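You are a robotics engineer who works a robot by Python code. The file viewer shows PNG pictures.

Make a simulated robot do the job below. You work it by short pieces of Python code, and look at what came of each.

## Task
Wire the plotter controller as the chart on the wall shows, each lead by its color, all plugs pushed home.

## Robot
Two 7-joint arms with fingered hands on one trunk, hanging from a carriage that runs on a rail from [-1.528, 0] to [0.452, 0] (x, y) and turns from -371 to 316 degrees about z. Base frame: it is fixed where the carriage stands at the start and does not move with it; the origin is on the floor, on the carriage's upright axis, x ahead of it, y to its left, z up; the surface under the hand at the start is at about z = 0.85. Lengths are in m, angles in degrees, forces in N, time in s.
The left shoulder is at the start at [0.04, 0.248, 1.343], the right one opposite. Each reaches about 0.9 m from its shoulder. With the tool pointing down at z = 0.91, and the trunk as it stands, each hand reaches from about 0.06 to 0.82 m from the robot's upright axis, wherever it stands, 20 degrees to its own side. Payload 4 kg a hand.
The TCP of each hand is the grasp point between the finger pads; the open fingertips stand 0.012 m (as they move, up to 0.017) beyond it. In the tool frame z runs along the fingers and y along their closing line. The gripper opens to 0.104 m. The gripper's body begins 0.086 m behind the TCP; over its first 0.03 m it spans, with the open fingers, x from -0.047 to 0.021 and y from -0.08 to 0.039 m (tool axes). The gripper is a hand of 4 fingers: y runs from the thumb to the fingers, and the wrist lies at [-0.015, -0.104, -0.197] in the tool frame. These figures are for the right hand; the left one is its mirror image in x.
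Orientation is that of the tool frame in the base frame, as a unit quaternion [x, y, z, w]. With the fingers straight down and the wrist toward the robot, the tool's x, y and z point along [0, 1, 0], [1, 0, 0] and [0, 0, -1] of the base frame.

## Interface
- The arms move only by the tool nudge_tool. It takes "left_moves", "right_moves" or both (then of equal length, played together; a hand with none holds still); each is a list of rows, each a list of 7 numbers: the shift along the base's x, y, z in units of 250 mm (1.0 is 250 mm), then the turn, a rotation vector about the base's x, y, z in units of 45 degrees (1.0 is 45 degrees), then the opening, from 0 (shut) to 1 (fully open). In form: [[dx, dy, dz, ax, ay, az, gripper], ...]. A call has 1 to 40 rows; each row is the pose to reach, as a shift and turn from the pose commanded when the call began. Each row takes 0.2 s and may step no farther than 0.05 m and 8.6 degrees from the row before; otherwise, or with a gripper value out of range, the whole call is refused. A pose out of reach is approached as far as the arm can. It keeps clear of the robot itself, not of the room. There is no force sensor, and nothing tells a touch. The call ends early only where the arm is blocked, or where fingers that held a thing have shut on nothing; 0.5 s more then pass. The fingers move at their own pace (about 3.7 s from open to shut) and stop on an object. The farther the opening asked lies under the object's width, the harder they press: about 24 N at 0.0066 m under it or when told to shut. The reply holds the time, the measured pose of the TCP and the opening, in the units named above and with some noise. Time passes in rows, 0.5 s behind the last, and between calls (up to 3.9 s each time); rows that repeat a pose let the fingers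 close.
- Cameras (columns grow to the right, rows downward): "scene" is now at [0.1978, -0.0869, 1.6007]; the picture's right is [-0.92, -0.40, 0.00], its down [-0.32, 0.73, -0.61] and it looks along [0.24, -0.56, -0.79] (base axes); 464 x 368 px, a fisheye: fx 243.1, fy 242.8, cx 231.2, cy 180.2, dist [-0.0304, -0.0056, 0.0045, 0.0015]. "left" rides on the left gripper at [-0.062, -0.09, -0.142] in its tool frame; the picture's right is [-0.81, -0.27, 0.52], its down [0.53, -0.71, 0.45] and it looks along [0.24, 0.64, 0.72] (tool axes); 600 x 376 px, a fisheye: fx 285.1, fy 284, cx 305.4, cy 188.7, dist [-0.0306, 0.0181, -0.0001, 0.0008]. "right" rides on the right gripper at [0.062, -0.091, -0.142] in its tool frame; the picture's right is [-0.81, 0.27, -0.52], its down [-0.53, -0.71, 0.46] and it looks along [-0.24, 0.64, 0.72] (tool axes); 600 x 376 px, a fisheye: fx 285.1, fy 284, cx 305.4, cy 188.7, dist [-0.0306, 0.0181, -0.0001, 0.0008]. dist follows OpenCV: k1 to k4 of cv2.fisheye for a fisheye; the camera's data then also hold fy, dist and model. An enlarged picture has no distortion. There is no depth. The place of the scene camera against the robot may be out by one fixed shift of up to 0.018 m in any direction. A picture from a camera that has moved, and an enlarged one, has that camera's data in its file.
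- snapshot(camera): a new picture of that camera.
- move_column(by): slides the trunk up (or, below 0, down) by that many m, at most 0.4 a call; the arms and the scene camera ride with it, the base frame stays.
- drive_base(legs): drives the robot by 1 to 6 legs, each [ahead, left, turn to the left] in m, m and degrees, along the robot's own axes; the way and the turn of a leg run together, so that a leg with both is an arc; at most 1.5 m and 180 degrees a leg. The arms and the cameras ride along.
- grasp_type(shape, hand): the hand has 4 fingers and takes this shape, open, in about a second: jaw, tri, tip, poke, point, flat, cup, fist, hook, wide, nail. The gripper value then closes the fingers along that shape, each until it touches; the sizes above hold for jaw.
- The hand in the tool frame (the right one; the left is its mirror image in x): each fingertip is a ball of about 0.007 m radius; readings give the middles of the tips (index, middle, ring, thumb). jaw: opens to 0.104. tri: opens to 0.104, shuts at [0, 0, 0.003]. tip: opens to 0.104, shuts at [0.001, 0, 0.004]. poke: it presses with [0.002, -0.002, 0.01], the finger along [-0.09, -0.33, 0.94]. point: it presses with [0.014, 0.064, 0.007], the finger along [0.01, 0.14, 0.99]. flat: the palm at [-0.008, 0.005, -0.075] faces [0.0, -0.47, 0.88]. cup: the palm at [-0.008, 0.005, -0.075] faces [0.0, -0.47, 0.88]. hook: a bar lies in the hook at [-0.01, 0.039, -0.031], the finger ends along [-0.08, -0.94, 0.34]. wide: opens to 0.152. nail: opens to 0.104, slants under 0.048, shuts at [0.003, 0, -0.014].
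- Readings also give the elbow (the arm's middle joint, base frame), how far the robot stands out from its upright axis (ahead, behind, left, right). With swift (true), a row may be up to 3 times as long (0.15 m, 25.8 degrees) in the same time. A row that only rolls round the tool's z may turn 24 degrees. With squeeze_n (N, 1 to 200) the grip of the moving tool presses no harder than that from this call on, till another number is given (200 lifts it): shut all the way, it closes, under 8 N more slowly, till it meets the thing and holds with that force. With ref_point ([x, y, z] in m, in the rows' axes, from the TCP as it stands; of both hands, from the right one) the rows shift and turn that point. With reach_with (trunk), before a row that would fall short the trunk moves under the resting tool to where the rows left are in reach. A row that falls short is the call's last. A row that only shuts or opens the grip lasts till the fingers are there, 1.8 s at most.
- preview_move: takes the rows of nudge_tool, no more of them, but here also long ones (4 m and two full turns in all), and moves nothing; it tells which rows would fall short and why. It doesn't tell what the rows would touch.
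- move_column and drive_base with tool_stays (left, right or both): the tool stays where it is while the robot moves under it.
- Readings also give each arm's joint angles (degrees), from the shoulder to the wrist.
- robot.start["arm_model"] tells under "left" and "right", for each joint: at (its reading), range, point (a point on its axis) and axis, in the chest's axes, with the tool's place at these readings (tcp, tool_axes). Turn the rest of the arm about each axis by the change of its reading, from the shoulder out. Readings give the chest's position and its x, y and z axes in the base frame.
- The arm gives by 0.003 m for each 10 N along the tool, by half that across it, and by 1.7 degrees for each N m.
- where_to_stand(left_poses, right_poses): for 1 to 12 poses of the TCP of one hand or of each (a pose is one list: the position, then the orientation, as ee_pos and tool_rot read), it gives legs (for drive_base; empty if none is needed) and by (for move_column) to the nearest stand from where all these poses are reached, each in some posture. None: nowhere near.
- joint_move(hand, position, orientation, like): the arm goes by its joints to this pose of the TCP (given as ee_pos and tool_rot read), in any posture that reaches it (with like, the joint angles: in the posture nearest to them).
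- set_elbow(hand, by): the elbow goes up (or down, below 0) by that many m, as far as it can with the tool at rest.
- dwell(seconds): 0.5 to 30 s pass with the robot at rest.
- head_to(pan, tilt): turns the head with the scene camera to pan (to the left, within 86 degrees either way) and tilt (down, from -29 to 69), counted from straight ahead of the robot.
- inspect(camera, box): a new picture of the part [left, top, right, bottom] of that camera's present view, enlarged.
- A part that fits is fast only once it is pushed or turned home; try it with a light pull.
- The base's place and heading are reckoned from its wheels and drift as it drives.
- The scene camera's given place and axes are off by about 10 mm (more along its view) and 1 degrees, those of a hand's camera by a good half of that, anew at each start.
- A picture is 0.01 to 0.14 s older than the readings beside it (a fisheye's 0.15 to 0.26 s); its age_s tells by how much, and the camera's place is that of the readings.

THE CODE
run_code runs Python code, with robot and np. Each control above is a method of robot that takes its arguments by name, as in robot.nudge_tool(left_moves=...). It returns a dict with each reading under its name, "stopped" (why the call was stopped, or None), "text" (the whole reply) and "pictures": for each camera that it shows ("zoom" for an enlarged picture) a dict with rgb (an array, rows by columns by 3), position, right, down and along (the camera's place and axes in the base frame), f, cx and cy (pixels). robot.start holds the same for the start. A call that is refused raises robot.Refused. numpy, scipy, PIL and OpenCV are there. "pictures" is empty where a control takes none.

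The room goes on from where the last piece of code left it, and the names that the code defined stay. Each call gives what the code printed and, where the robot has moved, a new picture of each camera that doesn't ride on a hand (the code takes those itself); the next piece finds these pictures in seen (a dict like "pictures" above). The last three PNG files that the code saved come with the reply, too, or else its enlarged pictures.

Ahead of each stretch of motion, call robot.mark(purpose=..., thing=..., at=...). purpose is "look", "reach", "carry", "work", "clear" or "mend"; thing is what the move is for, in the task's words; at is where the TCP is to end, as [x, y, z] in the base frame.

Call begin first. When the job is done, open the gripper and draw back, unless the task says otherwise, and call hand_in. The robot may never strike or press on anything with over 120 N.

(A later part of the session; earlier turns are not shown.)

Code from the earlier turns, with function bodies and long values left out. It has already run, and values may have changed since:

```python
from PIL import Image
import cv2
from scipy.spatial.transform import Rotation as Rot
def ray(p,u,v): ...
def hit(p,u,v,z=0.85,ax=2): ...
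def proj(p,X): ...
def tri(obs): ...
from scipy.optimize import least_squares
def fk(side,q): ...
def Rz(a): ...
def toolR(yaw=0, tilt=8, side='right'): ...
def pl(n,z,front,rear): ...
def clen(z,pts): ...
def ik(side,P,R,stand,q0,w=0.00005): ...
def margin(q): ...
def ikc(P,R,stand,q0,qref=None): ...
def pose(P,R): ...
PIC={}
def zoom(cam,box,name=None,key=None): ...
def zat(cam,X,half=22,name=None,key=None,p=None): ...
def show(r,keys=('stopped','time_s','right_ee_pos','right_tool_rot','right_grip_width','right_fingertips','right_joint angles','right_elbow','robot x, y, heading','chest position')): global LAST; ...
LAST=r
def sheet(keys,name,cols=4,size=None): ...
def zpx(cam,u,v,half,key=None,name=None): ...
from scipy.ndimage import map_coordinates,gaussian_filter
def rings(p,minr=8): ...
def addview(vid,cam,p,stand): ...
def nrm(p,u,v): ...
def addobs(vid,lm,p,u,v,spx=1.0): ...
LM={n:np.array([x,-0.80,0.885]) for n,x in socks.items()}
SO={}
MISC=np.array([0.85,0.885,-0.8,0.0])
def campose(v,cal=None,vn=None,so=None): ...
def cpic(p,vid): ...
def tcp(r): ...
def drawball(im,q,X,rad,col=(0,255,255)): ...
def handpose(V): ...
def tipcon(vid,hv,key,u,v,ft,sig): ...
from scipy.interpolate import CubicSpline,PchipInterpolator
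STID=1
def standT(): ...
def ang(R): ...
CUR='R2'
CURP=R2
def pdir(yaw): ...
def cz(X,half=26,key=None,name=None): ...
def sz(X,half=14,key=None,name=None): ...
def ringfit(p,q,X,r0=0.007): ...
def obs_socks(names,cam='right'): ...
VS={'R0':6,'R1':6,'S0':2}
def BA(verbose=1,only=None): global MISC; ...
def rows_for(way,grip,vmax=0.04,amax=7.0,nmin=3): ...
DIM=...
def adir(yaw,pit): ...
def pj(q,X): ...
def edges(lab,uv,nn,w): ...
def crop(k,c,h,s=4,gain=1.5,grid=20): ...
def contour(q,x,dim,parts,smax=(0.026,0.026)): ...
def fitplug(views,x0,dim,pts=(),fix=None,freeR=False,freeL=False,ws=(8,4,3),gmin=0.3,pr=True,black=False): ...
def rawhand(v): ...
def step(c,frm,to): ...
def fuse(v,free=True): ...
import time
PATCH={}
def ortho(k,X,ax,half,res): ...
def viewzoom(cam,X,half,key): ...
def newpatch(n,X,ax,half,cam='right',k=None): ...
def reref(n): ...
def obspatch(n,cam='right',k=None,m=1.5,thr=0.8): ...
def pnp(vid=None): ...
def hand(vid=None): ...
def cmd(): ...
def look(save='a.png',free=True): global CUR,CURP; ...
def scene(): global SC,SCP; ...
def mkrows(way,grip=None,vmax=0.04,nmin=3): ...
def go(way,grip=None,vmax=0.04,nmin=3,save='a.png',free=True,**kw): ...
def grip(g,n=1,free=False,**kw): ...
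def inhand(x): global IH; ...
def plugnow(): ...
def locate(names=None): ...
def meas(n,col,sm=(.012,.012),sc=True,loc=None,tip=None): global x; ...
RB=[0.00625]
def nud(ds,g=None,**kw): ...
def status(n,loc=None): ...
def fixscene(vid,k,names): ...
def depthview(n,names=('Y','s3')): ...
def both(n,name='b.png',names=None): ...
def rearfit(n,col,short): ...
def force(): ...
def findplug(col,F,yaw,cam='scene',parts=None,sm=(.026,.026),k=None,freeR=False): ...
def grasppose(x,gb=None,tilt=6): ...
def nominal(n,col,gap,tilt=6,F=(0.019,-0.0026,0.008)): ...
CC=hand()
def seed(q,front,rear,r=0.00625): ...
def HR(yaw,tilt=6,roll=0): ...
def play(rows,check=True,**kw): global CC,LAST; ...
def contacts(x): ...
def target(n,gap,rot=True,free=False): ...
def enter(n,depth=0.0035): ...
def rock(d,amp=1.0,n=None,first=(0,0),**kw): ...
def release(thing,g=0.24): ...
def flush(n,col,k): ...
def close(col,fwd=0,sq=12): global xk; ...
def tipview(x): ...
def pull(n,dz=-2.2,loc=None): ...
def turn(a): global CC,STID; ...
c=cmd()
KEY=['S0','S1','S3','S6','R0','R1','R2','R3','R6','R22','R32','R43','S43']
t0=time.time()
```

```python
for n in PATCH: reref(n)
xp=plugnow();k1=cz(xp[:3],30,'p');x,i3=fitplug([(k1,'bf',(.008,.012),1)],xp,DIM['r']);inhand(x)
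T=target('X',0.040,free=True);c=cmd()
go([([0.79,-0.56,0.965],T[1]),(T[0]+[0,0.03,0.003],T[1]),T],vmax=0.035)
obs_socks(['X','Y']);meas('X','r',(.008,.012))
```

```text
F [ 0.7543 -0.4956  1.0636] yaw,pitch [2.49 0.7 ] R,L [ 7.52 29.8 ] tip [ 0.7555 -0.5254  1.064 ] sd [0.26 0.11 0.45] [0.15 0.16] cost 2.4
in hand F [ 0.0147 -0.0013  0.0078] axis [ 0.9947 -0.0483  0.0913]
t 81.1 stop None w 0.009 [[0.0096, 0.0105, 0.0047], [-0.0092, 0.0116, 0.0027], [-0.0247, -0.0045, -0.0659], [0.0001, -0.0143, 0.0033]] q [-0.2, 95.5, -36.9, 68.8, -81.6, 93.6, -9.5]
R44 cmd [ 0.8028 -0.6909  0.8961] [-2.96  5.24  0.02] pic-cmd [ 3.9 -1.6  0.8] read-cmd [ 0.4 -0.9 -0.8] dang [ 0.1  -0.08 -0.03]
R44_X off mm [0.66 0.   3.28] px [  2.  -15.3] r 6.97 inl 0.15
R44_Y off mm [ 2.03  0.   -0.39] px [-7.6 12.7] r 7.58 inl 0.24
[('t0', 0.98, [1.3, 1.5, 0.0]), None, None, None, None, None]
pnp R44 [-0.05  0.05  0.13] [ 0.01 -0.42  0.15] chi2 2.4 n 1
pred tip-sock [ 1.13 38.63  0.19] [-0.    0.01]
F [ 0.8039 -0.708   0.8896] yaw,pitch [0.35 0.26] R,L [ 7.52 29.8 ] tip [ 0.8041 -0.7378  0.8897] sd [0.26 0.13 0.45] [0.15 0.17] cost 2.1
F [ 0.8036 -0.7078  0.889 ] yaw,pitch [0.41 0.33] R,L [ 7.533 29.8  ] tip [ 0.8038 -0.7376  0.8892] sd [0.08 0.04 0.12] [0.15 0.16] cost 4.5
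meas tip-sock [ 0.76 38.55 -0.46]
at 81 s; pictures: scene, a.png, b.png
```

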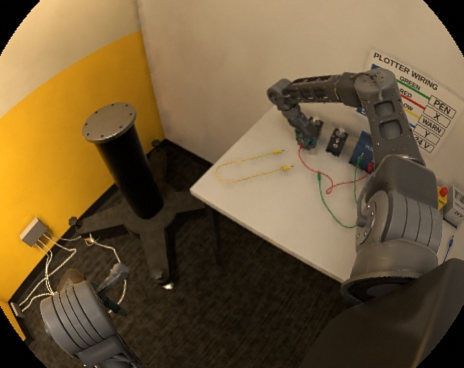

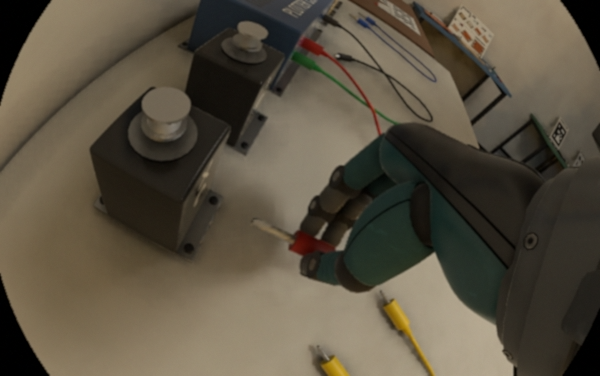

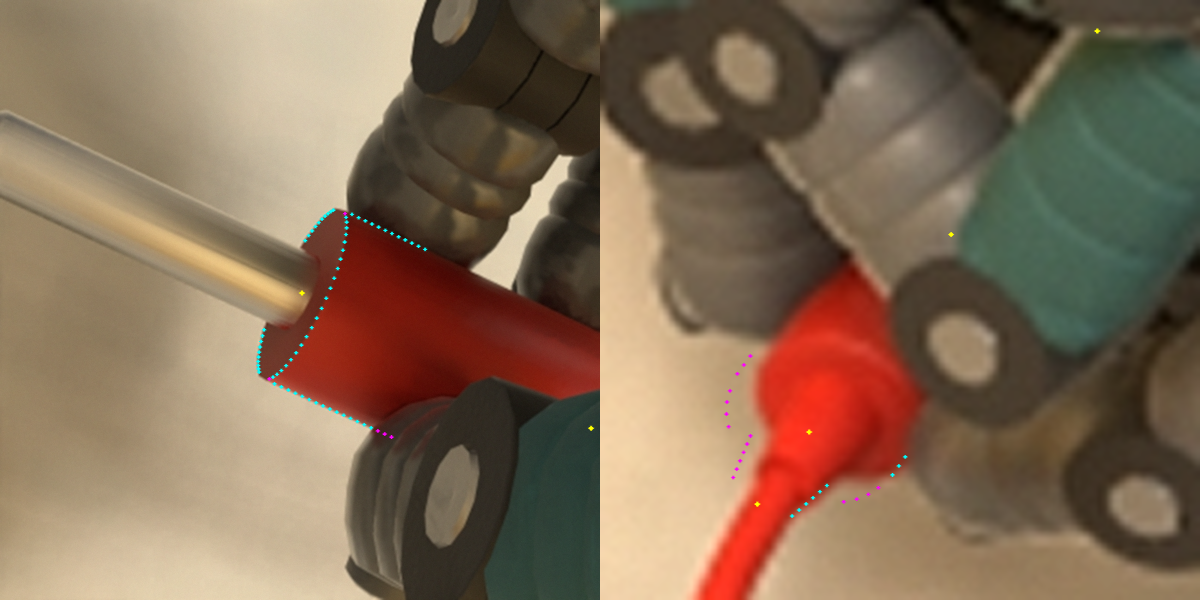

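```python
VS['R43']=10;VS['S43']=10
ks=obs_socks(['Y'],'scene');print([obspatch(n,'scene') for n in('t0',)]);obs_socks(['V'],'scene')
KEY+=['S44','R44'];BA(1,KEY)
ks=obs_socks(['X','Y']);ims=[]
for k,n in zip(ks,['X','Y']):
    q=cpic(PIC[k],CUR);im=np.clip(q['rgb']*2.0,0,255).astype(np.uint8);th=np.linspace(0,2*np.pi,40)
    for t in pj(q,LM[n]+0.0083*np.c_[np.cos(th),0*th,np.sin(th)]): cv2.circle(im,tuple(np.round(t).astype(int)),1,(0,255,255),-1)
    ims.append(im);print(pj(q,LM[n]))
sheet(ims,'a.png',2)
meas('X','r',(.008,.012))
```

```text
S44_Y off mm [ 0.03  0.   -0.02] px [-0.1  0. ] r 8.39 inl 0.99
[('t0', 0.97, [0.2, -0.2, -0.0])]
S44_V off mm [1.31 0.   1.31] px [-0.6 -2.7] r 8.15 inl 0.86
chi2 38.0 n 499 177
scene [-0.1606 -0.339   0.2518] [-0.0018  0.0161  0.0031  0.0004]
right [ 0.1783 -0.2112  0.0242] [-0.0063 -0.0031 -0.005  -0.0011]
stands {0: array([ 0.0013,  0.0012, -0.0003]), 2: array([ 0.0034,  0.0019, -0.0008])}
table,sockz,y,slope [ 0.8502  0.89   -0.7748 -0.0017] [0.001  0.0009 0.0006 0.0032]
R44_X off mm [ 0.33  0.   -2.68] px [-7.3 20.6] r 6.75 inl 0.24
R44_Y off mm [-1.37  0.   -2.26] px [-2.2  8.9] r 7.88 inl 0.26
[311.0135 302.2348]
[306.2124 308.4466]
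[('t0', 0.99, [-0.0, -0.0, 0.0]), None, None, None, None, None]
pnp R44 [-0.03  0.03  0.07] [-0.   -0.23  0.1 ] chi2 0.8 n 1
pred tip-sock [ 0.94 37.89 -0.23] [-0.18 -0.01]
F [ 0.8039 -0.7079  0.8897] yaw,pitch [0.3  0.27] R,L [ 7.52 29.8 ] tip [ 0.804  -0.7377  0.8898] sd [0.26 0.13 0.44] [0.15 0.16] cost 3.2
F [ 0.8036 -0.7077  0.8892] yaw,pitch [0.33 0.33] R,L [ 7.53 29.8 ] tip [ 0.8038 -0.7375  0.8894] sd [0.08 0.04 0.12] [0.15 0.15] cost 3.9
meas tip-sock [ 0.82 37.88 -0.61]
at 81 s; pictures: a.png, b.png
```

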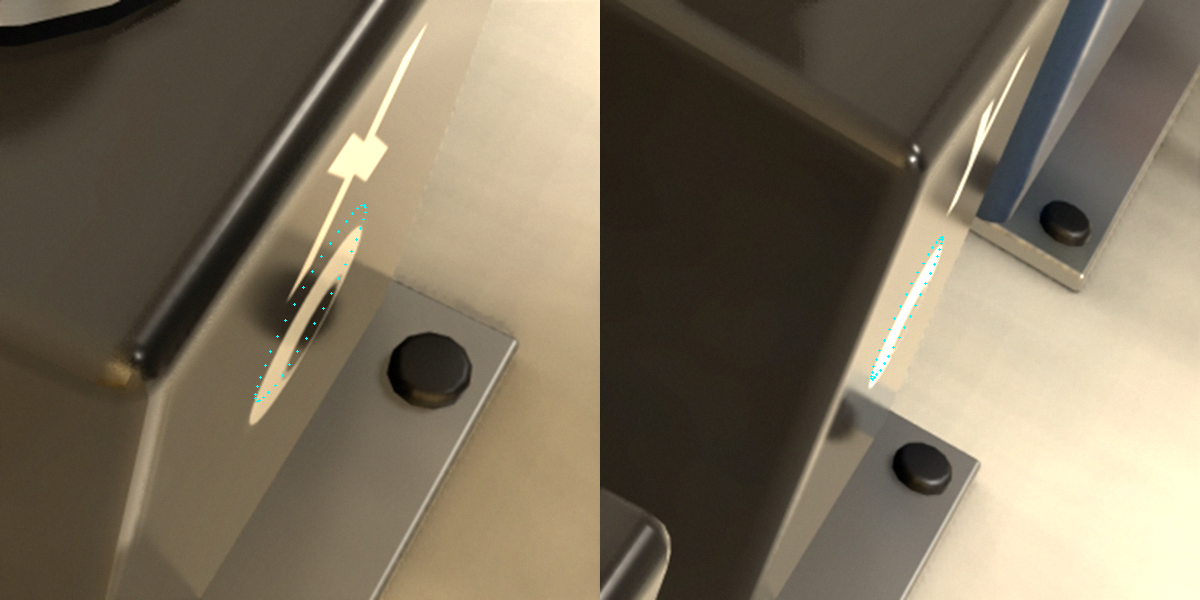

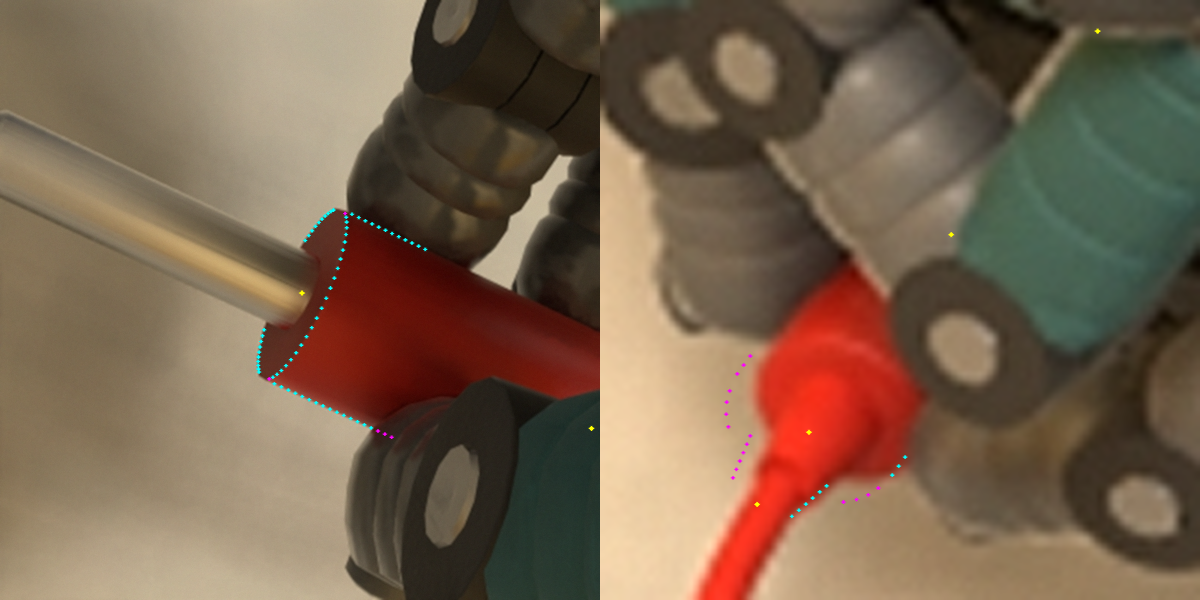

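```python
addobs(CUR,'X',CUR+'_X',306,325.2,1.0);addobs(CUR,'Y',CUR+'_Y',304.2,316.4,1.0)
VS[CUR]=np.array([1.5,1.5,1.5,4,4,4]);BA(1,KEY)
meas('X','r',(.008,.012));print((hand()[0]-cmd()[0])*1000)
```

```text
chi2 38.6 n 505 177
scene [-0.1771 -0.3679  0.222 ] [-0.0013  0.016   0.003  -0.    ]
right [ 0.1563 -0.2088  0.0088] [-0.0064 -0.0032 -0.0048 -0.0012]
stands {0: array([ 0.0013,  0.001 , -0.0005]), 2: array([ 0.0035,  0.0023, -0.001 ])}
table,sockz,y,slope [ 0.85    0.8898 -0.775  -0.0013] [0.001  0.0009 0.0006 0.0032]
[('t0', 0.99, [0.0, 0.1, 0.0]), None, None, None, None, None]
pnp R44 [ 0.01 -0.01  0.04] [-2.03 -1.39 -0.3 ] chi2 1.8 n 3
pred tip-sock [-1.12 37.24 -0.51] [-0.23 -0.05]
F [ 0.8018 -0.7085  0.8891] yaw,pitch [0.22 0.2 ] R,L [ 7.52 29.8 ] tip [ 0.8019 -0.7383  0.8893] sd [0.26 0.13 0.45] [0.15 0.16] cost 1.7
F [ 0.8025 -0.7089  0.8904] yaw,pitch [0.19 0.05] R,L [ 7.495 29.8  ] tip [ 0.8026 -0.7387  0.8904] sd [0.08 0.04 0.14] [0.14 0.16] cost 18.0
meas tip-sock [-0.42 36.74  0.55]
[-0.9553 -2.0304 -0.2968]
at 81 s; pictures: b.png
```

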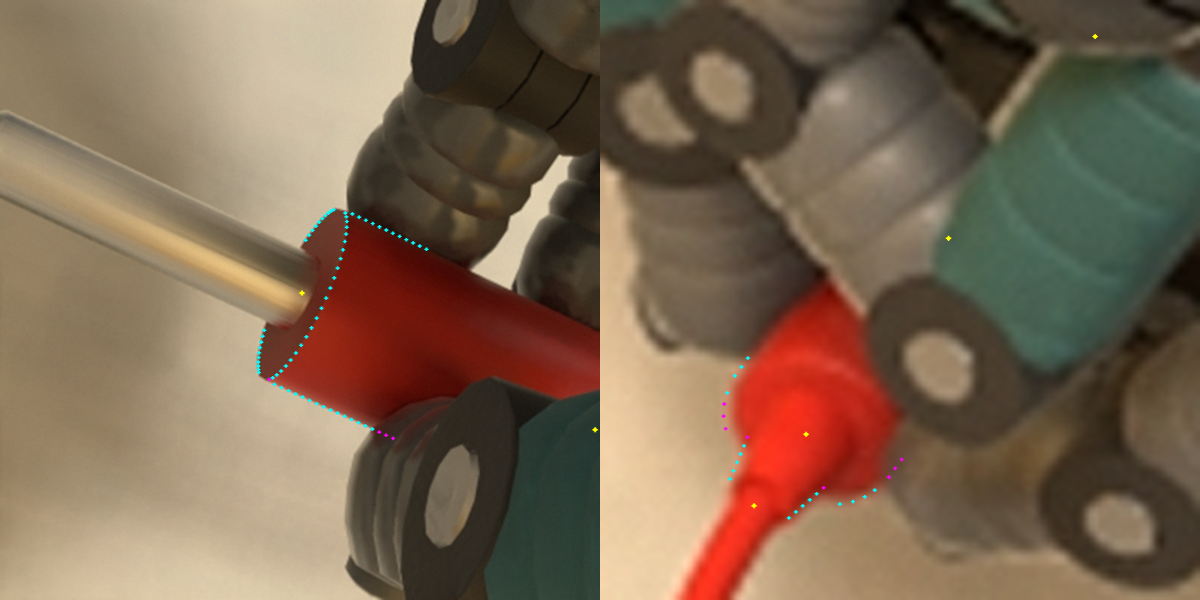

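```python
x[:3]=(x[:3]+[0.8018,-0.7085,0.8891])/2;inhand(x)
robot.mark(purpose='work',thing='red lead',at=target('X',-x[6])[0].tolist())
def enter(n,depth=0.0035):
    T=target(n,0.003);c=cmd();D=T[0]-c[0];w=Rot.from_matrix(T[1]@c[1].T).as_rotvec();Q,_=standT()
    m=max(2,int(np.ceil(np.linalg.norm(D)/0.009)),int(np.ceil(np.degrees(np.linalg.norm(w))/4)));rows=[]
    for i in range(1,m+1):
        s=i/m;sl=1-(1-s)**2;s=1-(1-s)**1.3;rows.append(np.r_[(D*[sl,s,sl])@Q/0.25,np.degrees(w*sl)@Q/45,0])
    m=int(np.ceil((0.003+depth)/0.0025))
    for i in range(1,m+1): rows.append(np.r_[(D+[0,-(0.003+depth)*i/m,0])@Q/0.25,np.degrees(w)@Q/45,0])
    play([list(map(float,r)) for r in rows]);look(None,False)
enter('X',0.005);status('X');force()
```

```text
in hand F [ 0.0151 -0.0014  0.0075] axis [ 0.9944 -0.0557  0.0896]
t 83.1 stop None w 0.0089 [[0.0096, 0.0105, 0.0047], [-0.0092, 0.0116, 0.0027], [-0.0247, -0.0045, -0.0659], [0.0001, -0.0143, 0.0033]] q [2.8, 88.5, -31.7, 56.7, -91.2, 98.9, -17.0]
R45 cmd [ 0.8035 -0.7329  0.8962] [-3.36  5.2   0.02] pic-cmd [ 2.4 -0.9 -0. ] read-cmd [ 2.1 -0.3  1.3] dang [-0.07 -0.02  0.01]
[('t0', 0.98, [0.4, 0.4, 0.0]), ('t1', 0.97, [0.2, 0.3, 0.0]), ('t2', 0.97, [-0.2, 0.3, 0.0]), ('t3', 0.97, [-0.6, 0.3, 0.0]), None, None]
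pnp R45 [-0.04 -0.09 -0.02] [-0.43 -0.37  0.52] chi2 1.2 n 4
pred tip-sock [ 2.9  -4.06  1.33] [-0.25  0.08] hand-cmd [ 2.1 -1.1  1. ]
no obs
gauge N (x,y) 0 0
at 83 s; pictures: scene, b.png
```

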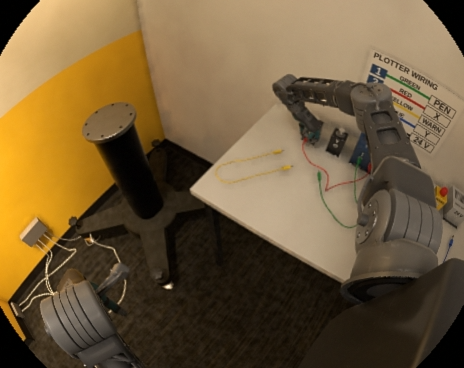

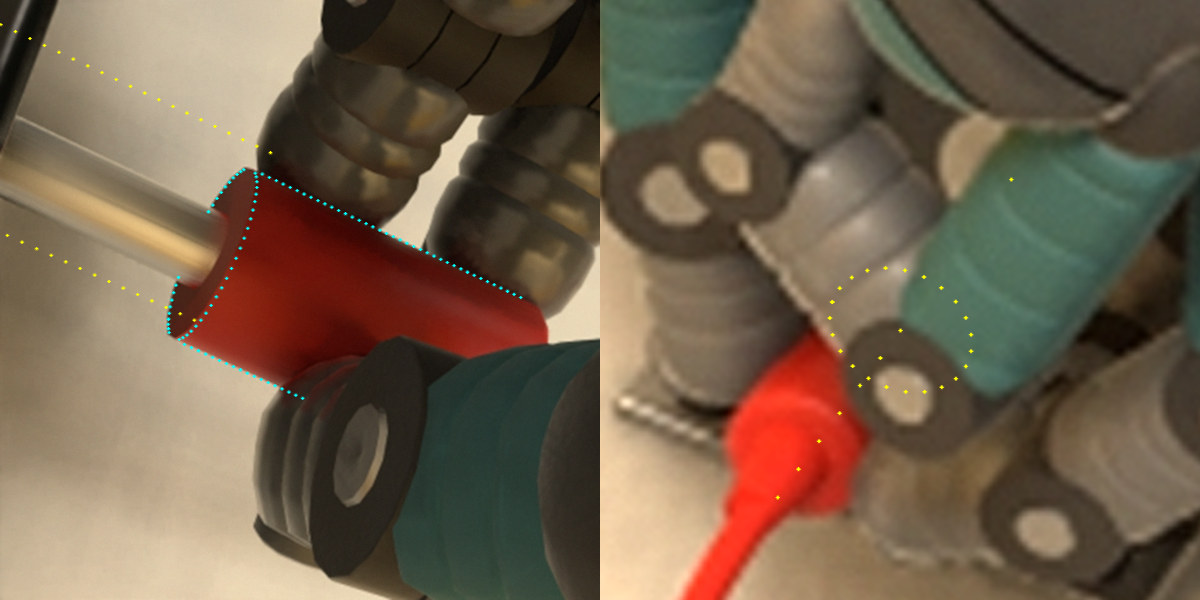

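```python
def pushhome(short,over=7.5,dx=0,dz=0,amp=0.6,zc=2.1):
    "slide to the stiff point, then press through it with slight rocking (mm)"
    Q,_=standT();rows=[];s1=max(0,short-6.5);m=int(np.ceil(s1/4.5))
    for i in range(1,m+1): rows.append(np.r_[np.array([dx,-s1*i/m,dz])@Q/250,0,0,0,0])
    d=short+over-s1;n=int(round(d/1.8))
    for i in range(1,n+1):
        a=amp*(2<i<n);ph=(i-3)*np.pi/2
        rows.append(np.r_[np.array([dx,-s1-d*i/n,dz+zc*min(1,1.4*i/n)])@Q/250,np.array([a*np.sin(ph),0,a*np.cos(ph)])@Q/45,0])
    play([list(map(float,r)) for r in rows],squeeze_n=200);look(None,False)
pushhome(23.3,dx=-0.6,dz=-0.3);status('X');force()
```

```text
t 85.9 stop None w 0.0077 [[0.0064, 0.0093, 0.0039], [-0.0099, 0.0113, 0.0021], [-0.0247, -0.0045, -0.0659], [-0.0033, -0.0128, 0.0027]] q [11.0, 82.1, -29.6, 46.2, -103.0, 103.0, -24.6]
R46 cmd [ 0.8029 -0.7637  0.898 ] [-3.36  5.2   0.02] pic-cmd [ 1.9  5.1 -2.1] read-cmd [ 2.7  5.6 -2.9] dang [ 0.08 -0.44  0.07]
[('t0', 0.98, [4.1, 2.4, 0.0]), ('t1', 0.97, [4.2, 2.5, 0.0]), ('t2', 0.97, [4.3, 2.5, 0.0]), ('t3', 0.97, [4.5, 2.5, 0.0]), ('t4', 0.97, [4.6, 2.5, 0.0]), ('t5', 0.98, [4.8, 2.6, 0.0])]
pnp R46 [-0.19 -0.04  0.05] [-1.12 -2.    1.28] chi2 8.8 n 6
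pred tip-sock [  1.63 -30.97   0.45] [-0.04 -0.21] hand-cmd [ 1.2  2.8 -1.5]
no obs
gauge N (x,y) -5 26
at 86 s; pictures: scene, b.png
```

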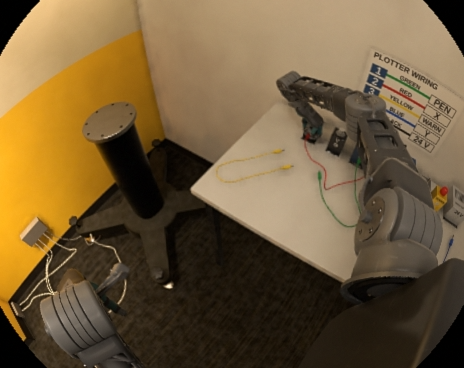

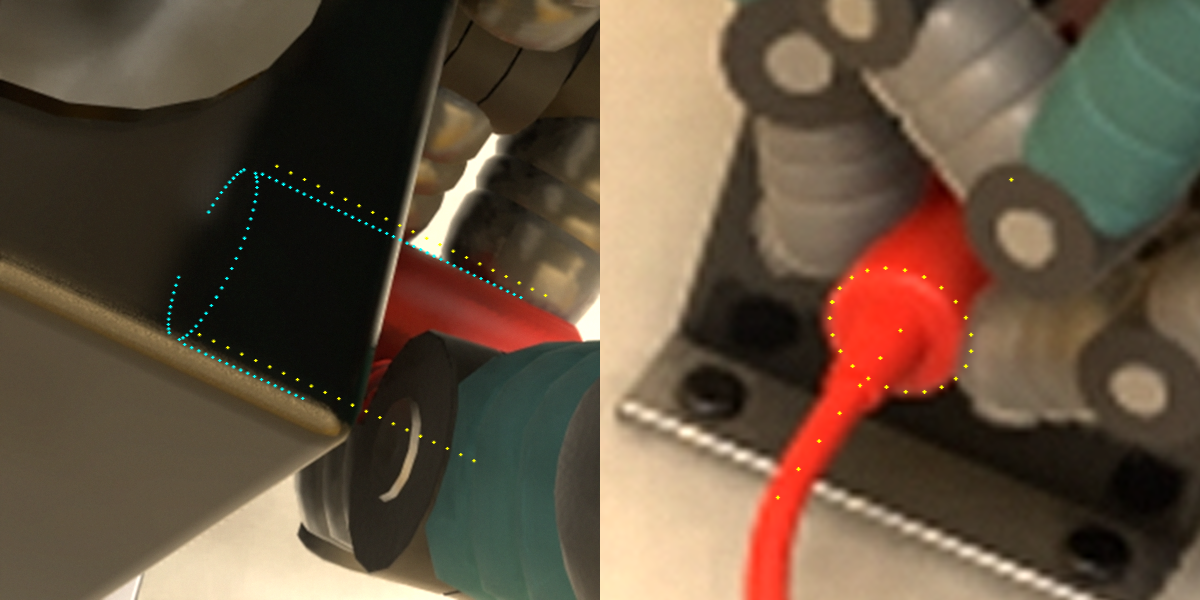

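```python
pull('X',-2.0)
k=sz(np.array([0.69,-0.62,0.857]),16,'g');Image.fromarray(PIC[k]['rgb']).save('a.png')
```

```text
t 86.7 stop None w 0.0072 [[0.0092, 0.0092, 0.0035], [-0.0099, 0.0113, 0.0021], [-0.0247, -0.0045, -0.0659], [-0.0017, -0.0128, 0.0021]] q [8.6, 83.5, -29.8, 48.6, -100.5, 101.9, -22.8]
R47 cmd [ 0.8029 -0.7559  0.896 ] [-3.36  5.2   0.02] pic-cmd [ 2.8 -1.1  1.1] read-cmd [ 0.2 -0.   0.1] dang [ 0.11  0.17 -0.05]
[('t0', 0.98, [0.2, 3.3, 0.0]), ('t1', 0.97, [0.0, 3.3, 0.0]), ('t2', 0.97, [-0.4, 3.4, 0.0]), ('t3', 0.96, [-0.7, 3.3, 0.0]), ('t4', 0.97, [-1.0, 3.4, 0.0]), ('t5', 0.97, [-1.1, 3.4, 0.0])]
pnp R47 [-0.27 -0.07  0.04] [-0.62 -2.49  0.37] chi2 9.2 n 6
pred tip-sock [  1.43 -29.81   1.08] [-0.01  0.49] hand-cmd [ 1.  -3.8  0.6]
no obs
gauge N (x,y) 0 -3
at 87 s; pictures: scene, b.png, a.png
```

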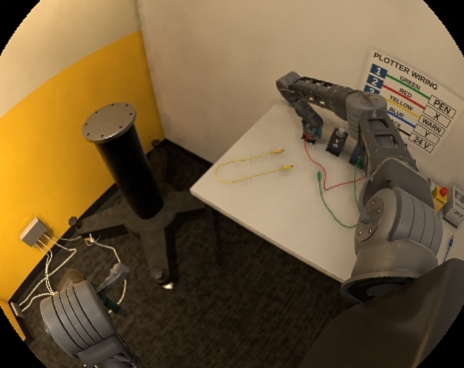

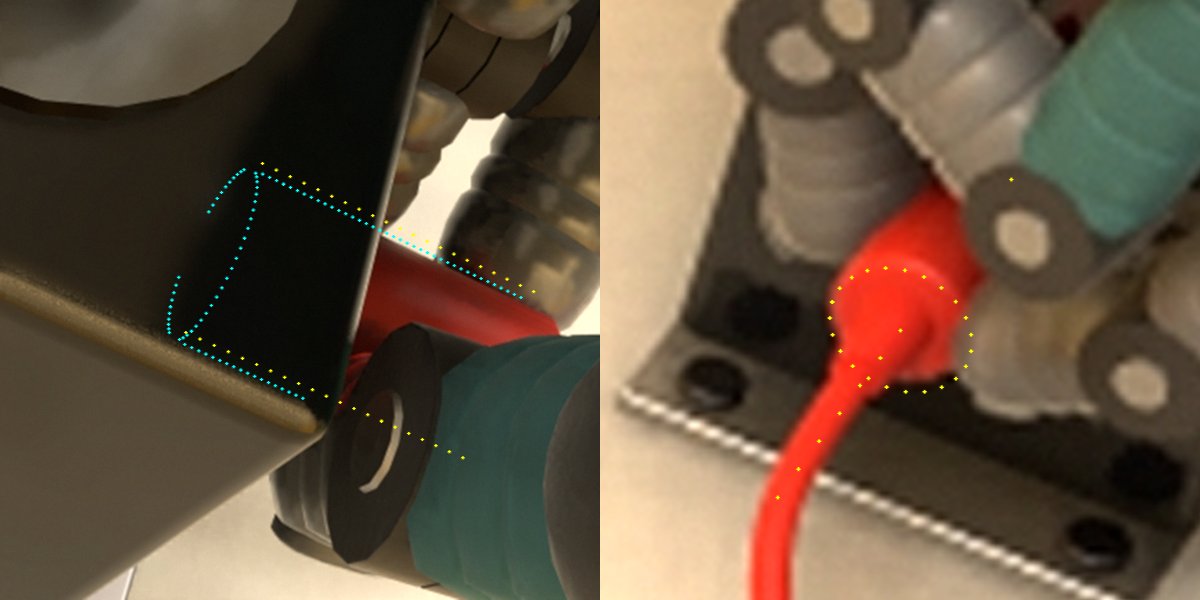

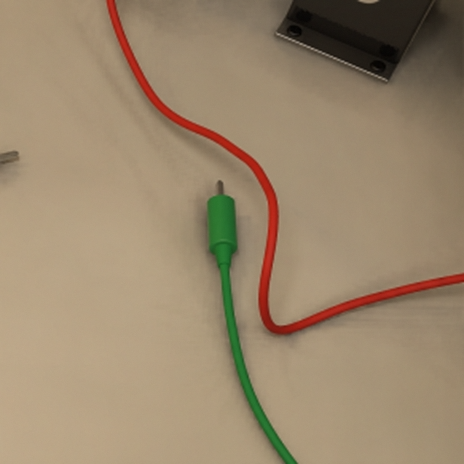

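```python
RB[0]=0.00625;GB=0.018
xk,im=findplug('g',*seed(cpic(PIC[k],SC),(221,204),(223,246)))
c=release('red lead')
G,RG=grasppose(xk,tilt=5)
robot.mark(purpose='reach',thing='green lead',at=G.tolist())
go([(c[0]+[-0.002,0.01,0.026],c[1]),([0.745,-0.68,0.925],HR(10)),(G+[0.002,-0.002,0.036],RG),(G+[0,0,0.02],RG)],lambda i,n:0.24 if i<2 else 0.2,vmax=0.04)
VS[CUR]=np.array([1.5,1.5,1.5,3,3,3]);obs_socks(['Y','s3','s4']);locate()
xk,im=findplug('g',xk[:3],xk[3],'right',parts='bf',sm=(.022,.012))
i0=flush('X','r',cz(LM['X']+[0,0.012,0],26,'h'));i1=flush('X','r',sz(LM['X']+[0,0.012,0],12,'h'));i2=flush('s2','r',cz(LM['s2']+[0,0.012,0],26,'h2'))
sheet([im,i0,i1,i2],'b.png',4,450);print((hand()[0]-cmd()[0])*1000)
```

```text
F [ 0.7014 -0.637   0.8563] yaw,pitch [24.42 -0.  ] R,L [ 6.233 13.65 ] tip [ 0.7071 -0.6494  0.8563] sd [0.11 0.14 0.02] [0.3  0.05] cost 10.3
t 88.1 stop None w 0.0245 [[0.0091, 0.0202, 0.0039], [-0.0087, 0.0192, 0.0036], [-0.0251, -0.0073, -0.0561], [0.0002, -0.021, 0.0026]] q [8.6, 83.6, -29.7, 48.7, -100.3, 101.9, -22.7]
t 90.2 stop None w 0.0202 [[0.0082, 0.017, 0.0051], [-0.0088, 0.0179, 0.0043], [-0.0253, -0.0074, -0.0551], [-0.0005, -0.0184, 0.003]] q [-1.6, 119.2, -61.7, 110.3, -85.1, 60.4, -6.3]
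R48 cmd [ 0.6931 -0.621   0.8813] [22.42  5.   -0.  ] pic-cmd [ 2.5 -0.6  0.1] read-cmd [ 0.6  0.8 -0.3] dang [-0.25 -0.04 -0.13]
R48_Y off mm [ 0.49  0.   -2.36] px [-7.4 23.8] r 8.46 inl 1.0
R48_s3 off mm [-2.14  0.   -1.53] px [2.2 7.8] r 8.19 inl 1.0
R48_s4 off mm [-2.48  0.   -1.33] px [2.6 5.9] r 8.18 inl 0.97
[None, None, None, ('t3', 0.97, [0.8, 1.0, 0.0]), ('t4', 0.98, [0.5, 0.9, 0.0]), ('t5', 0.98, [0.2, 0.8, 0.0])]
pnp R48 [-0.08 -0.13 -0.08] [-2.29 -2.05  0.2 ] chi2 5.6 n 6
F [ 0.7027 -0.6368  0.8563] yaw,pitch [24.21  0.  ] R,L [ 6.242 13.65 ] tip [ 0.7083 -0.6493  0.8563] sd [0.04 0.05 0.02] [0.2  0.05] cost 9.6
X front-face mm [0.48 1.61 0.32] [-0.5 -1.3]
X front-face mm [ 0.13 -4.77  0.04] [-0.9 18.2]
s2 front-face mm [-0.01 -0.44  0.16] [0.8 1. ]
[-1.1485 -2.0662 -0.1048]
at 90 s; pictures: scene, a.png, b.png
```

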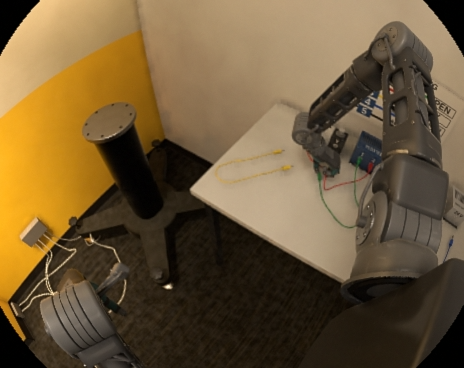

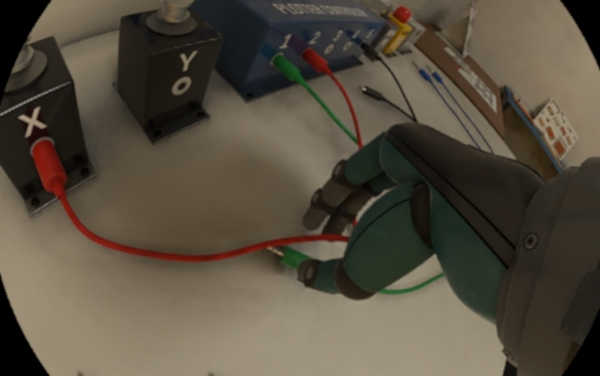

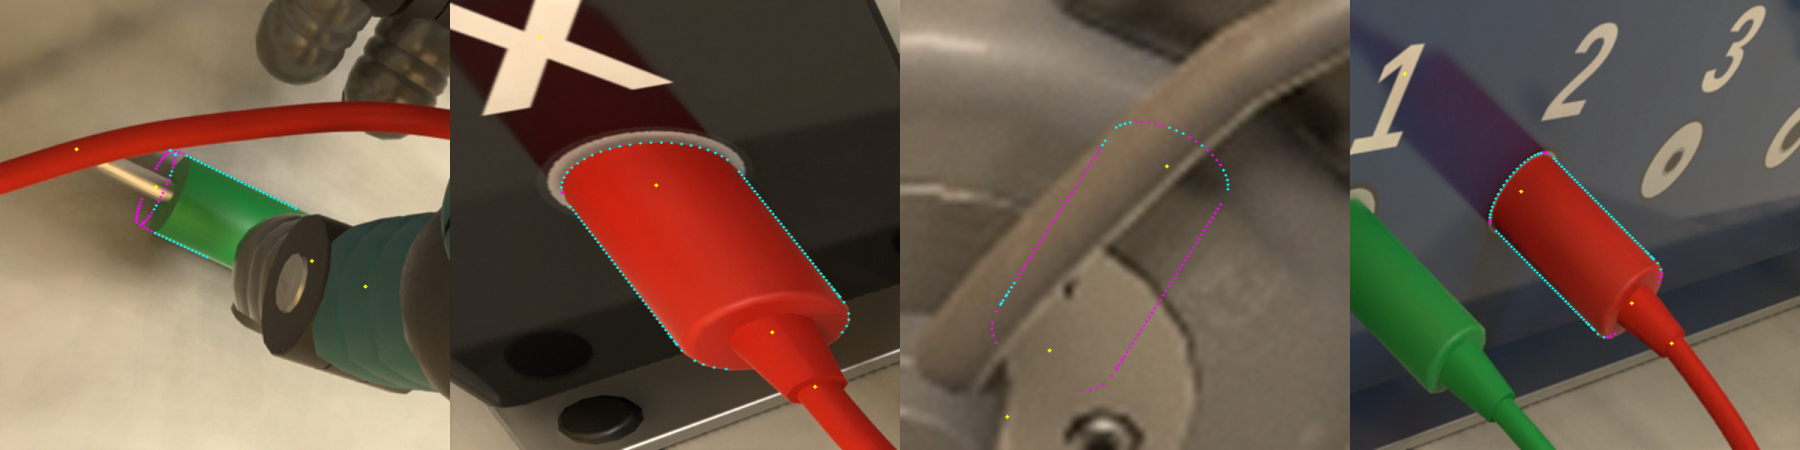

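```python
def ringgap(n,col,k):
    q=cpic(PIC[k],k.split('_')[0]);g=cv2.GaussianBlur(PIC[k]['rgb'].astype(np.float32)[...,1],(0,0),0.7)
    x,_=fitplug([(k,'bae',(.026,.026),1)],np.r_[LM[n],0,0],DIM[col],fix=lambda x:[(x[0]-LM[n][0])/2e-4,(x[2]-LM[n][2])/2e-4],black=col=='k',pr=False,ws=(14,8,4,3))
    X=hit(q,*pj(q,x[:3]),LM[n][1],1);c=q['position']-X;a0=np.arctan2(c[2],c[0]);th=a0+np.radians(np.linspace(-100,100,50));rs=np.arange(DIM[col][0]+0.0002,0.0100,0.00003)
    W=X+rs[None,:,None]*np.stack([np.cos(th),0*th,np.sin(th)],1)[:,None,:];uv=pj(q,W)
    I=map_coordinates(g,[uv[...,1],uv[...,0]],order=1);rr=rs[(-np.gradient(gaussian_filter(I,(0,2)),axis=1)).argmax(1)];pts=rr[:,None]*np.c_[np.cos(th),np.sin(th)]
    s=least_squares(lambda p:(np.hypot(*(pts-p[:2]).T)-p[2])/0.0001,[0,0,0.0083],loss='cauchy',x_scale=0.001)
    h=np.hypot(c[0],c[2]);print(n,'ring r',round(s.x[2]*1000,2),'gap mm',round((s.x[0]*c[0]+s.x[1]*c[2])/h*c[1]/h*1000,2),'inl',np.mean(np.abs(s.fun)<2))
ringgap('X','r',CUR+'_h');ringgap('s2','r',CUR+'_h2');ringgap('s5','k','R32_h');ringgap('s1','g','R22_h')
k=sz(hand()[0],18,'g');k1=cz(hand()[0],70,'g')
qa=cpic(PIC['S47_g'],'S47');qb=cpic(CURP,CUR)
pl_=np.array([(100,243),(150,255),(200,258),(240,253),(280,243),(320,238),(348,239)],float);pl_=PchipInterpolator(np.arange(7),pl_)(np.linspace(0,6,120))
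for uv in[(140,72),(165,112),(200,130),(235,151),(260,175),(273,215),(268,260)]:
    b=min((tri([(qa,*uv),(qb,*p_)]) for p_ in pl_),key=lambda t:t[1][0]);print(uv,b)
print(hand()[0])
sheet([crop(k,(232,232),150,2,1.6),k1],'a.png',2)
```

```text
X ring r 8.41 gap mm -0.55 inl 1.0
s2 ring r 8.03 gap mm -0.14 inl 0.8
s5 ring r 8.1 gap mm -0.14 inl 1.0
s1 ring r 7.97 gap mm -0.61 inl 1.0
(140, 72) (array([ 0.7637, -0.6715,  0.8789]), [0.0001, 0.0001])
(165, 112) (array([ 0.744 , -0.6596,  0.8731]), [0.0, 0.0])
(200, 130) (array([ 0.7242, -0.6464,  0.885 ]), [0.0, 0.0])
(235, 151) (array([ 0.7048, -0.6322,  0.8963]), [0.0, 0.0])
(260, 175) (array([ 0.6899, -0.6161,  0.9048]), [0.0005, 0.0005])
(273, 215) (array([ 0.6771, -0.6139,  0.8879]), [0.0001, 0.0001])
(268, 260) (array([ 0.6704, -0.6316,  0.8403]), [0.0001, 0.0001])
[ 0.6919 -0.623   0.8812]
at 90 s; pictures: a.png
```

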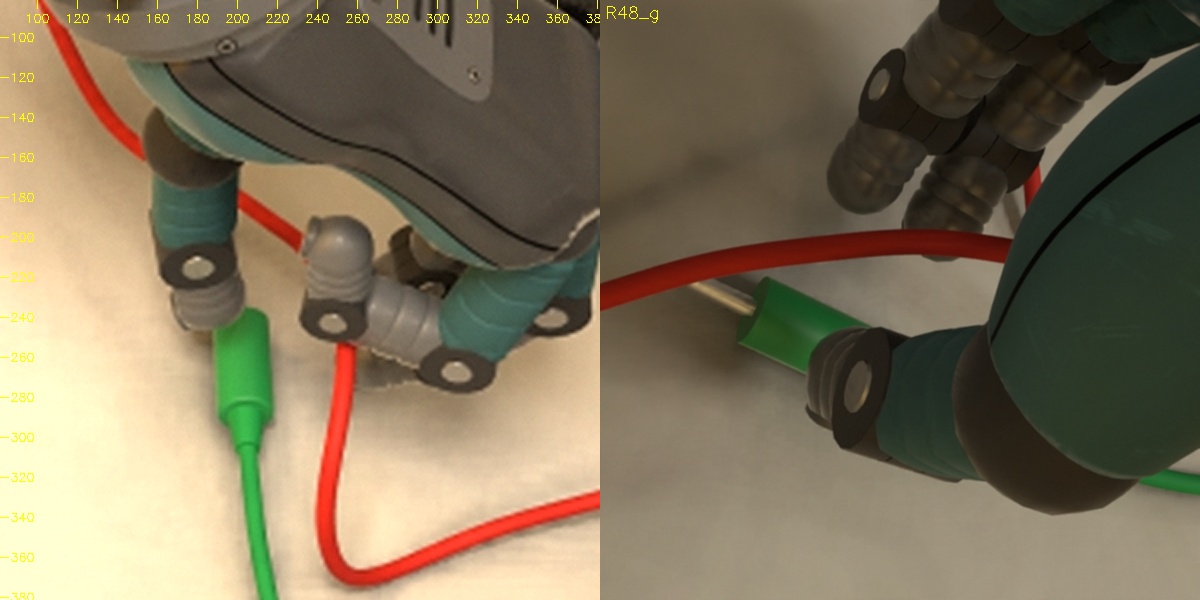

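```python
xk=np.array([0.7016,-0.6345,0.8563,24.2,0]);G,RG=grasppose(xk,tilt=5);OFF=np.array([-0.0011,-0.0021,0])
robot.mark(purpose='mend',thing='green lead',at=G.tolist())
go([([0.697,-0.617,0.924],RG),([0.737,-0.58,0.915],RG),([0.738,-0.578,0.879],RG),(G-OFF+[0,0,0.016],RG)],vmax=0.025)
VS[CUR]=np.array([1.5,1.5,1.5,3,3,3]);obs_socks(['Y','s3','s4']);locate()
xk,im=findplug('g',xk[:3],xk[3],'right',parts='bf',sm=(.022,.012))
k=sz(hand()[0],18,'g');sheet([im,crop(k,(232,232),150,2,1.6)],'b.png',2);print((hand()[0]-cmd()[0])*1000)
```

```text
t 92.6 stop None w 0.0201 [[0.0094, 0.0168, 0.004], [-0.0088, 0.0179, 0.0043], [-0.0253, -0.0074, -0.0551], [-0.0005, -0.0184, 0.003]] q [-3.6, 118.8, -59.9, 110.2, -84.8, 60.2, -5.5]
R49 cmd [ 0.6944 -0.6164  0.8773] [22.2  5.   0. ] pic-cmd [ 3.4 -1.1 -0.3] read-cmd [ 1.8 -1.  -0. ] dang [-0.06 -0.13 -0.02]
R49_Y off mm [-0.41  0.   -0.62] px [3.9 5.3] r 8.38 inl 1.0
R49_s3 off mm [-1.65  0.   -0.48] px [4.2 1.9] r 8.15 inl 1.0
R49_s4 off mm [-1.86  0.   -0.42] px [3.9 1.4] r 8.14 inl 0.99
[None, None, None, None, None, ('t5', 0.98, [-1.2, 0.1, 0.0])]
pnp R49 [-0.05 -0.04  0.  ] [-0.29 -0.64 -0.17] chi2 0.5 n 4
F [ 0.7016 -0.6345  0.8563] yaw,pitch [24.23  0.02] R,L [ 6.243 13.65 ] tip [ 0.7072 -0.6469  0.8563] sd [0.03 0.02 0.02] [0.16 0.05] cost 4.2
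[ 1.1053 -1.2891 -0.3457]
at 93 s; pictures: scene, a.png, b.png
```

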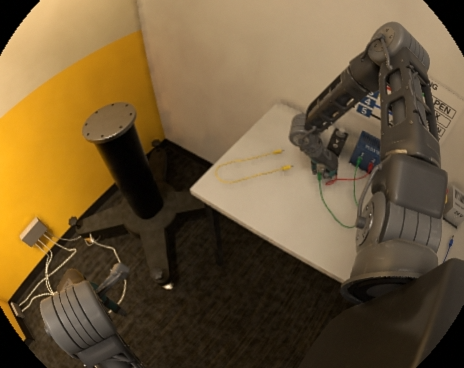

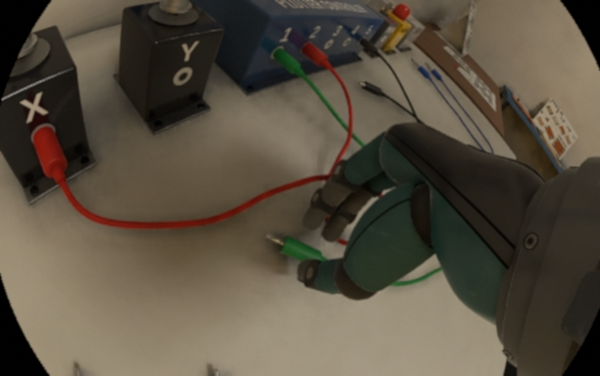

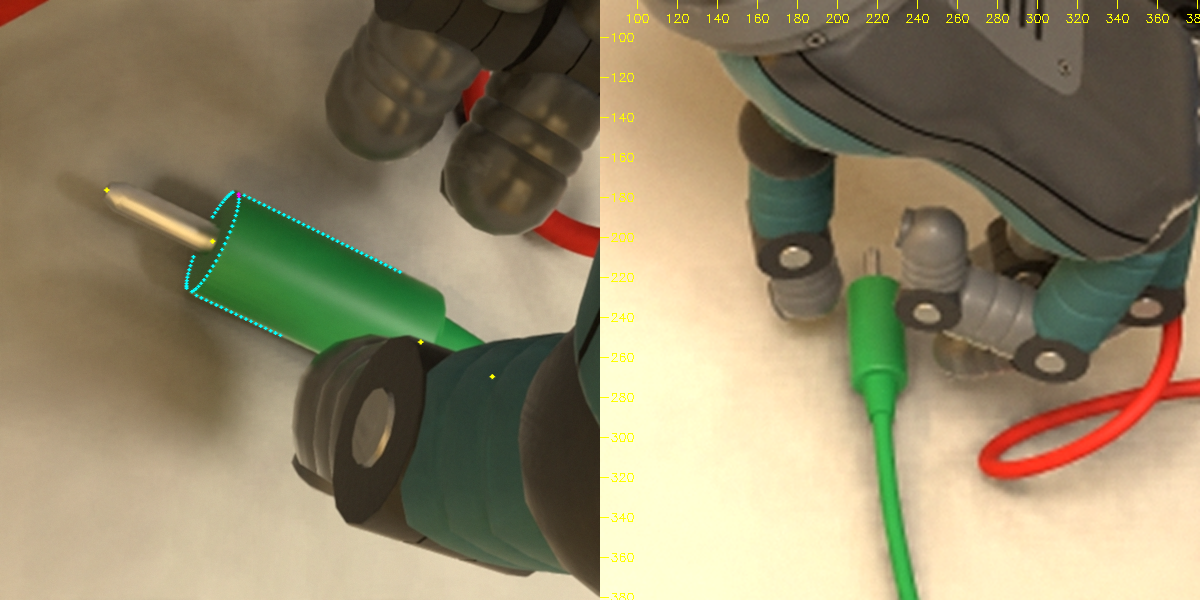

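```python
def descend(tilt=5):
    global G,RG
    G,RG=grasppose(xk,tilt=tilt);off=hand()[0]-cmd()[0];off[2]=0;G=G-off;G[2]=MISC[0]+0.0105
    go([(G,RG)],vmax=0.012,free=False,save=None)
GB=0.0178
robot.mark(purpose='reach',thing='green lead',at=G.tolist())
descend();NEAR=['Y','s3','s4'];im=close('g');sheet([im,CUR],'b.png',2)
```

```text
t 93.7 stop None w 0.0209 [[0.0094, 0.0168, 0.004], [-0.009, 0.0177, 0.0038], [-0.0253, -0.0074, -0.0551], [-0.0005, -0.0184, 0.003]] q [-4.7, 116.4, -59.7, 108.9, -86.3, 60.1, -4.5]
R50 cmd [ 0.6922 -0.6174  0.8605] [22.23  5.    0.  ] pic-cmd [ 2.2 -2.1  2.8] read-cmd [ 1.9 -1.7  3. ] dang [-0.1  -0.17  0.31]
t 95.5 stop None w 0.0049 [[0.01, 0.0076, 0.0055], [-0.009, 0.0097, 0.0033], [-0.0247, -0.0065, -0.0611], [-0.0004, -0.0125, 0.0032]] q [-4.7, 116.6, -59.8, 109.1, -86.5, 59.8, -4.2]
R51 cmd [ 0.6922 -0.6174  0.8605] [22.23  5.    0.  ] pic-cmd [ 2.6 -0.5  3.5] read-cmd [-0.3 -2.3  3.3] dang [-0.17 -0.02  0.18]
R51_Y off mm [ 0.67  0.   -0.77] px [-8.5  9.8] r 8.46 inl 1.0
R51_s3 off mm [-3.28  0.   -1.36] px [6.6 7.3] r 8.27 inl 1.0
R51_s4 off mm [-4.35  0.   -1.49] px [7.1 7.2] r 8.27 inl 0.99
pnp R51 [-0.04 -0.06  0.24] [-2.2  -0.59 -0.23] chi2 6.8 n 3
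F [ 0.7013 -0.635   0.8563] yaw,pitch [28.26  0.01] R,L [ 6.259 13.65 ] tip [ 0.7078 -0.647   0.8563] sd [0.03 0.02 0.02] [0.24 0.05] cost 6.7
index s,lat,up [ -8.4 -10.4   2.7] | middle s,lat,up [-27.7 -10.5   3.2] | thumb s,lat,up [-16.8  10.7   4. ] | 
in hand F [ 0.017  -0.0036  0.0088] axis [ 0.9907 -0.1043  0.0869]
at 95 s; pictures: scene, b.png
```

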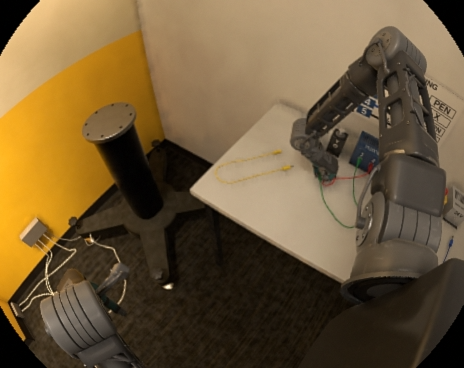

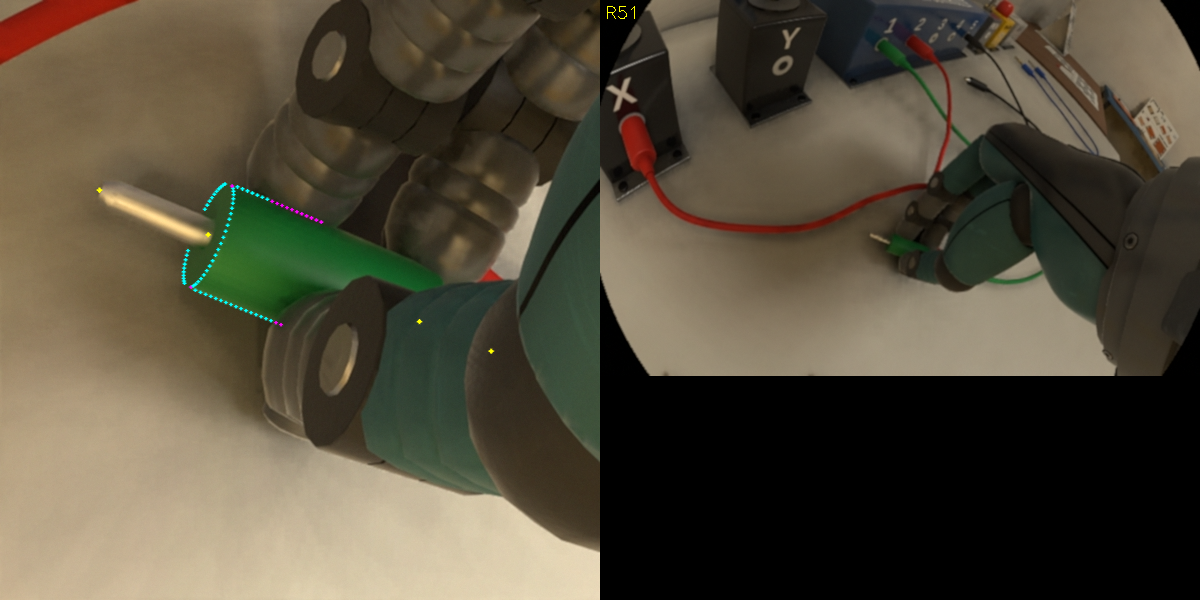

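```python
robot.mark(purpose='mend',thing='green lead',at=(G+pdir(114)*0.014).tolist())
l=pdir(114)*14;f_=pdir(26)*1.4;Q,_=standT()
R_=lambda d,g:list(map(float,np.r_[np.array(d)@Q/250,0,0,0,g]))
play([R_(l*0.4+[0,0,2.5],0),R_(l*0.9+[0,0,2.5],0),R_(l+[0,0,1.5],0),R_(l+[0,0,1.5],0.17),R_(l+f_+[0,0,-0.3],0.17),R_(l+f_+[0,0,-0.3],0.0)],False,squeeze_n=10);look(None,False)
obs_socks(NEAR);pnp();xp=plugnow();xp[:3]-=f_/1000
xk,im=findplug('g',xp[:3],26,'right',parts='bf',sm=(.012,.012));contacts(xk);inhand(xk);sheet([im,CUR],'b.png',2)
```

```text
t 98.6 stop None w 0.0085 [[0.0073, 0.0091, 0.0034], [-0.0094, 0.0119, 0.0024], [-0.0247, -0.0065, -0.0611], [0.0002, -0.0114, 0.0024]] q [-4.8, 115.2, -57.3, 108.0, -86.3, 62.2, -4.1]
R52 cmd [ 0.7056 -0.6129  0.8602] [22.23  5.    0.  ] pic-cmd [ 2.5 -1.4  2.8] read-cmd [ 0.9 -1.   0.8] dang [-0.09 -0.14  0.09]
R52_Y off mm [ 0.87  0.   -1.21] px [-10.9  14.5] r 8.42 inl 1.0
R52_s3 off mm [-1.55  0.   -1.4 ] px [0.1 8.6] r 8.2 inl 1.0
R52_s4 off mm [-2.16  0.   -1.41] px [0.9 7.7] r 8.22 inl 0.99
pnp R52 [-0.1  -0.05  0.11] [-1.98 -0.43  0.31] chi2 4.8 n 3
F [ 0.7138 -0.6284  0.8563] yaw,pitch [29.88  0.  ] R,L [ 6.249 13.65 ] tip [ 0.7206 -0.6402  0.8563] sd [0.06 0.07 0.02] [0.44 0.05] cost 7.0
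index s,lat,up [ -9.4 -10.6   3.2] | middle s,lat,up [-26.4 -11.1   2.8] | thumb s,lat,up [-13.8  10.7   3.6] | 
in hand F [ 0.0149 -0.0026  0.0073] axis [ 0.9874 -0.133   0.0856]
at 99 s; pictures: scene, b.png
```

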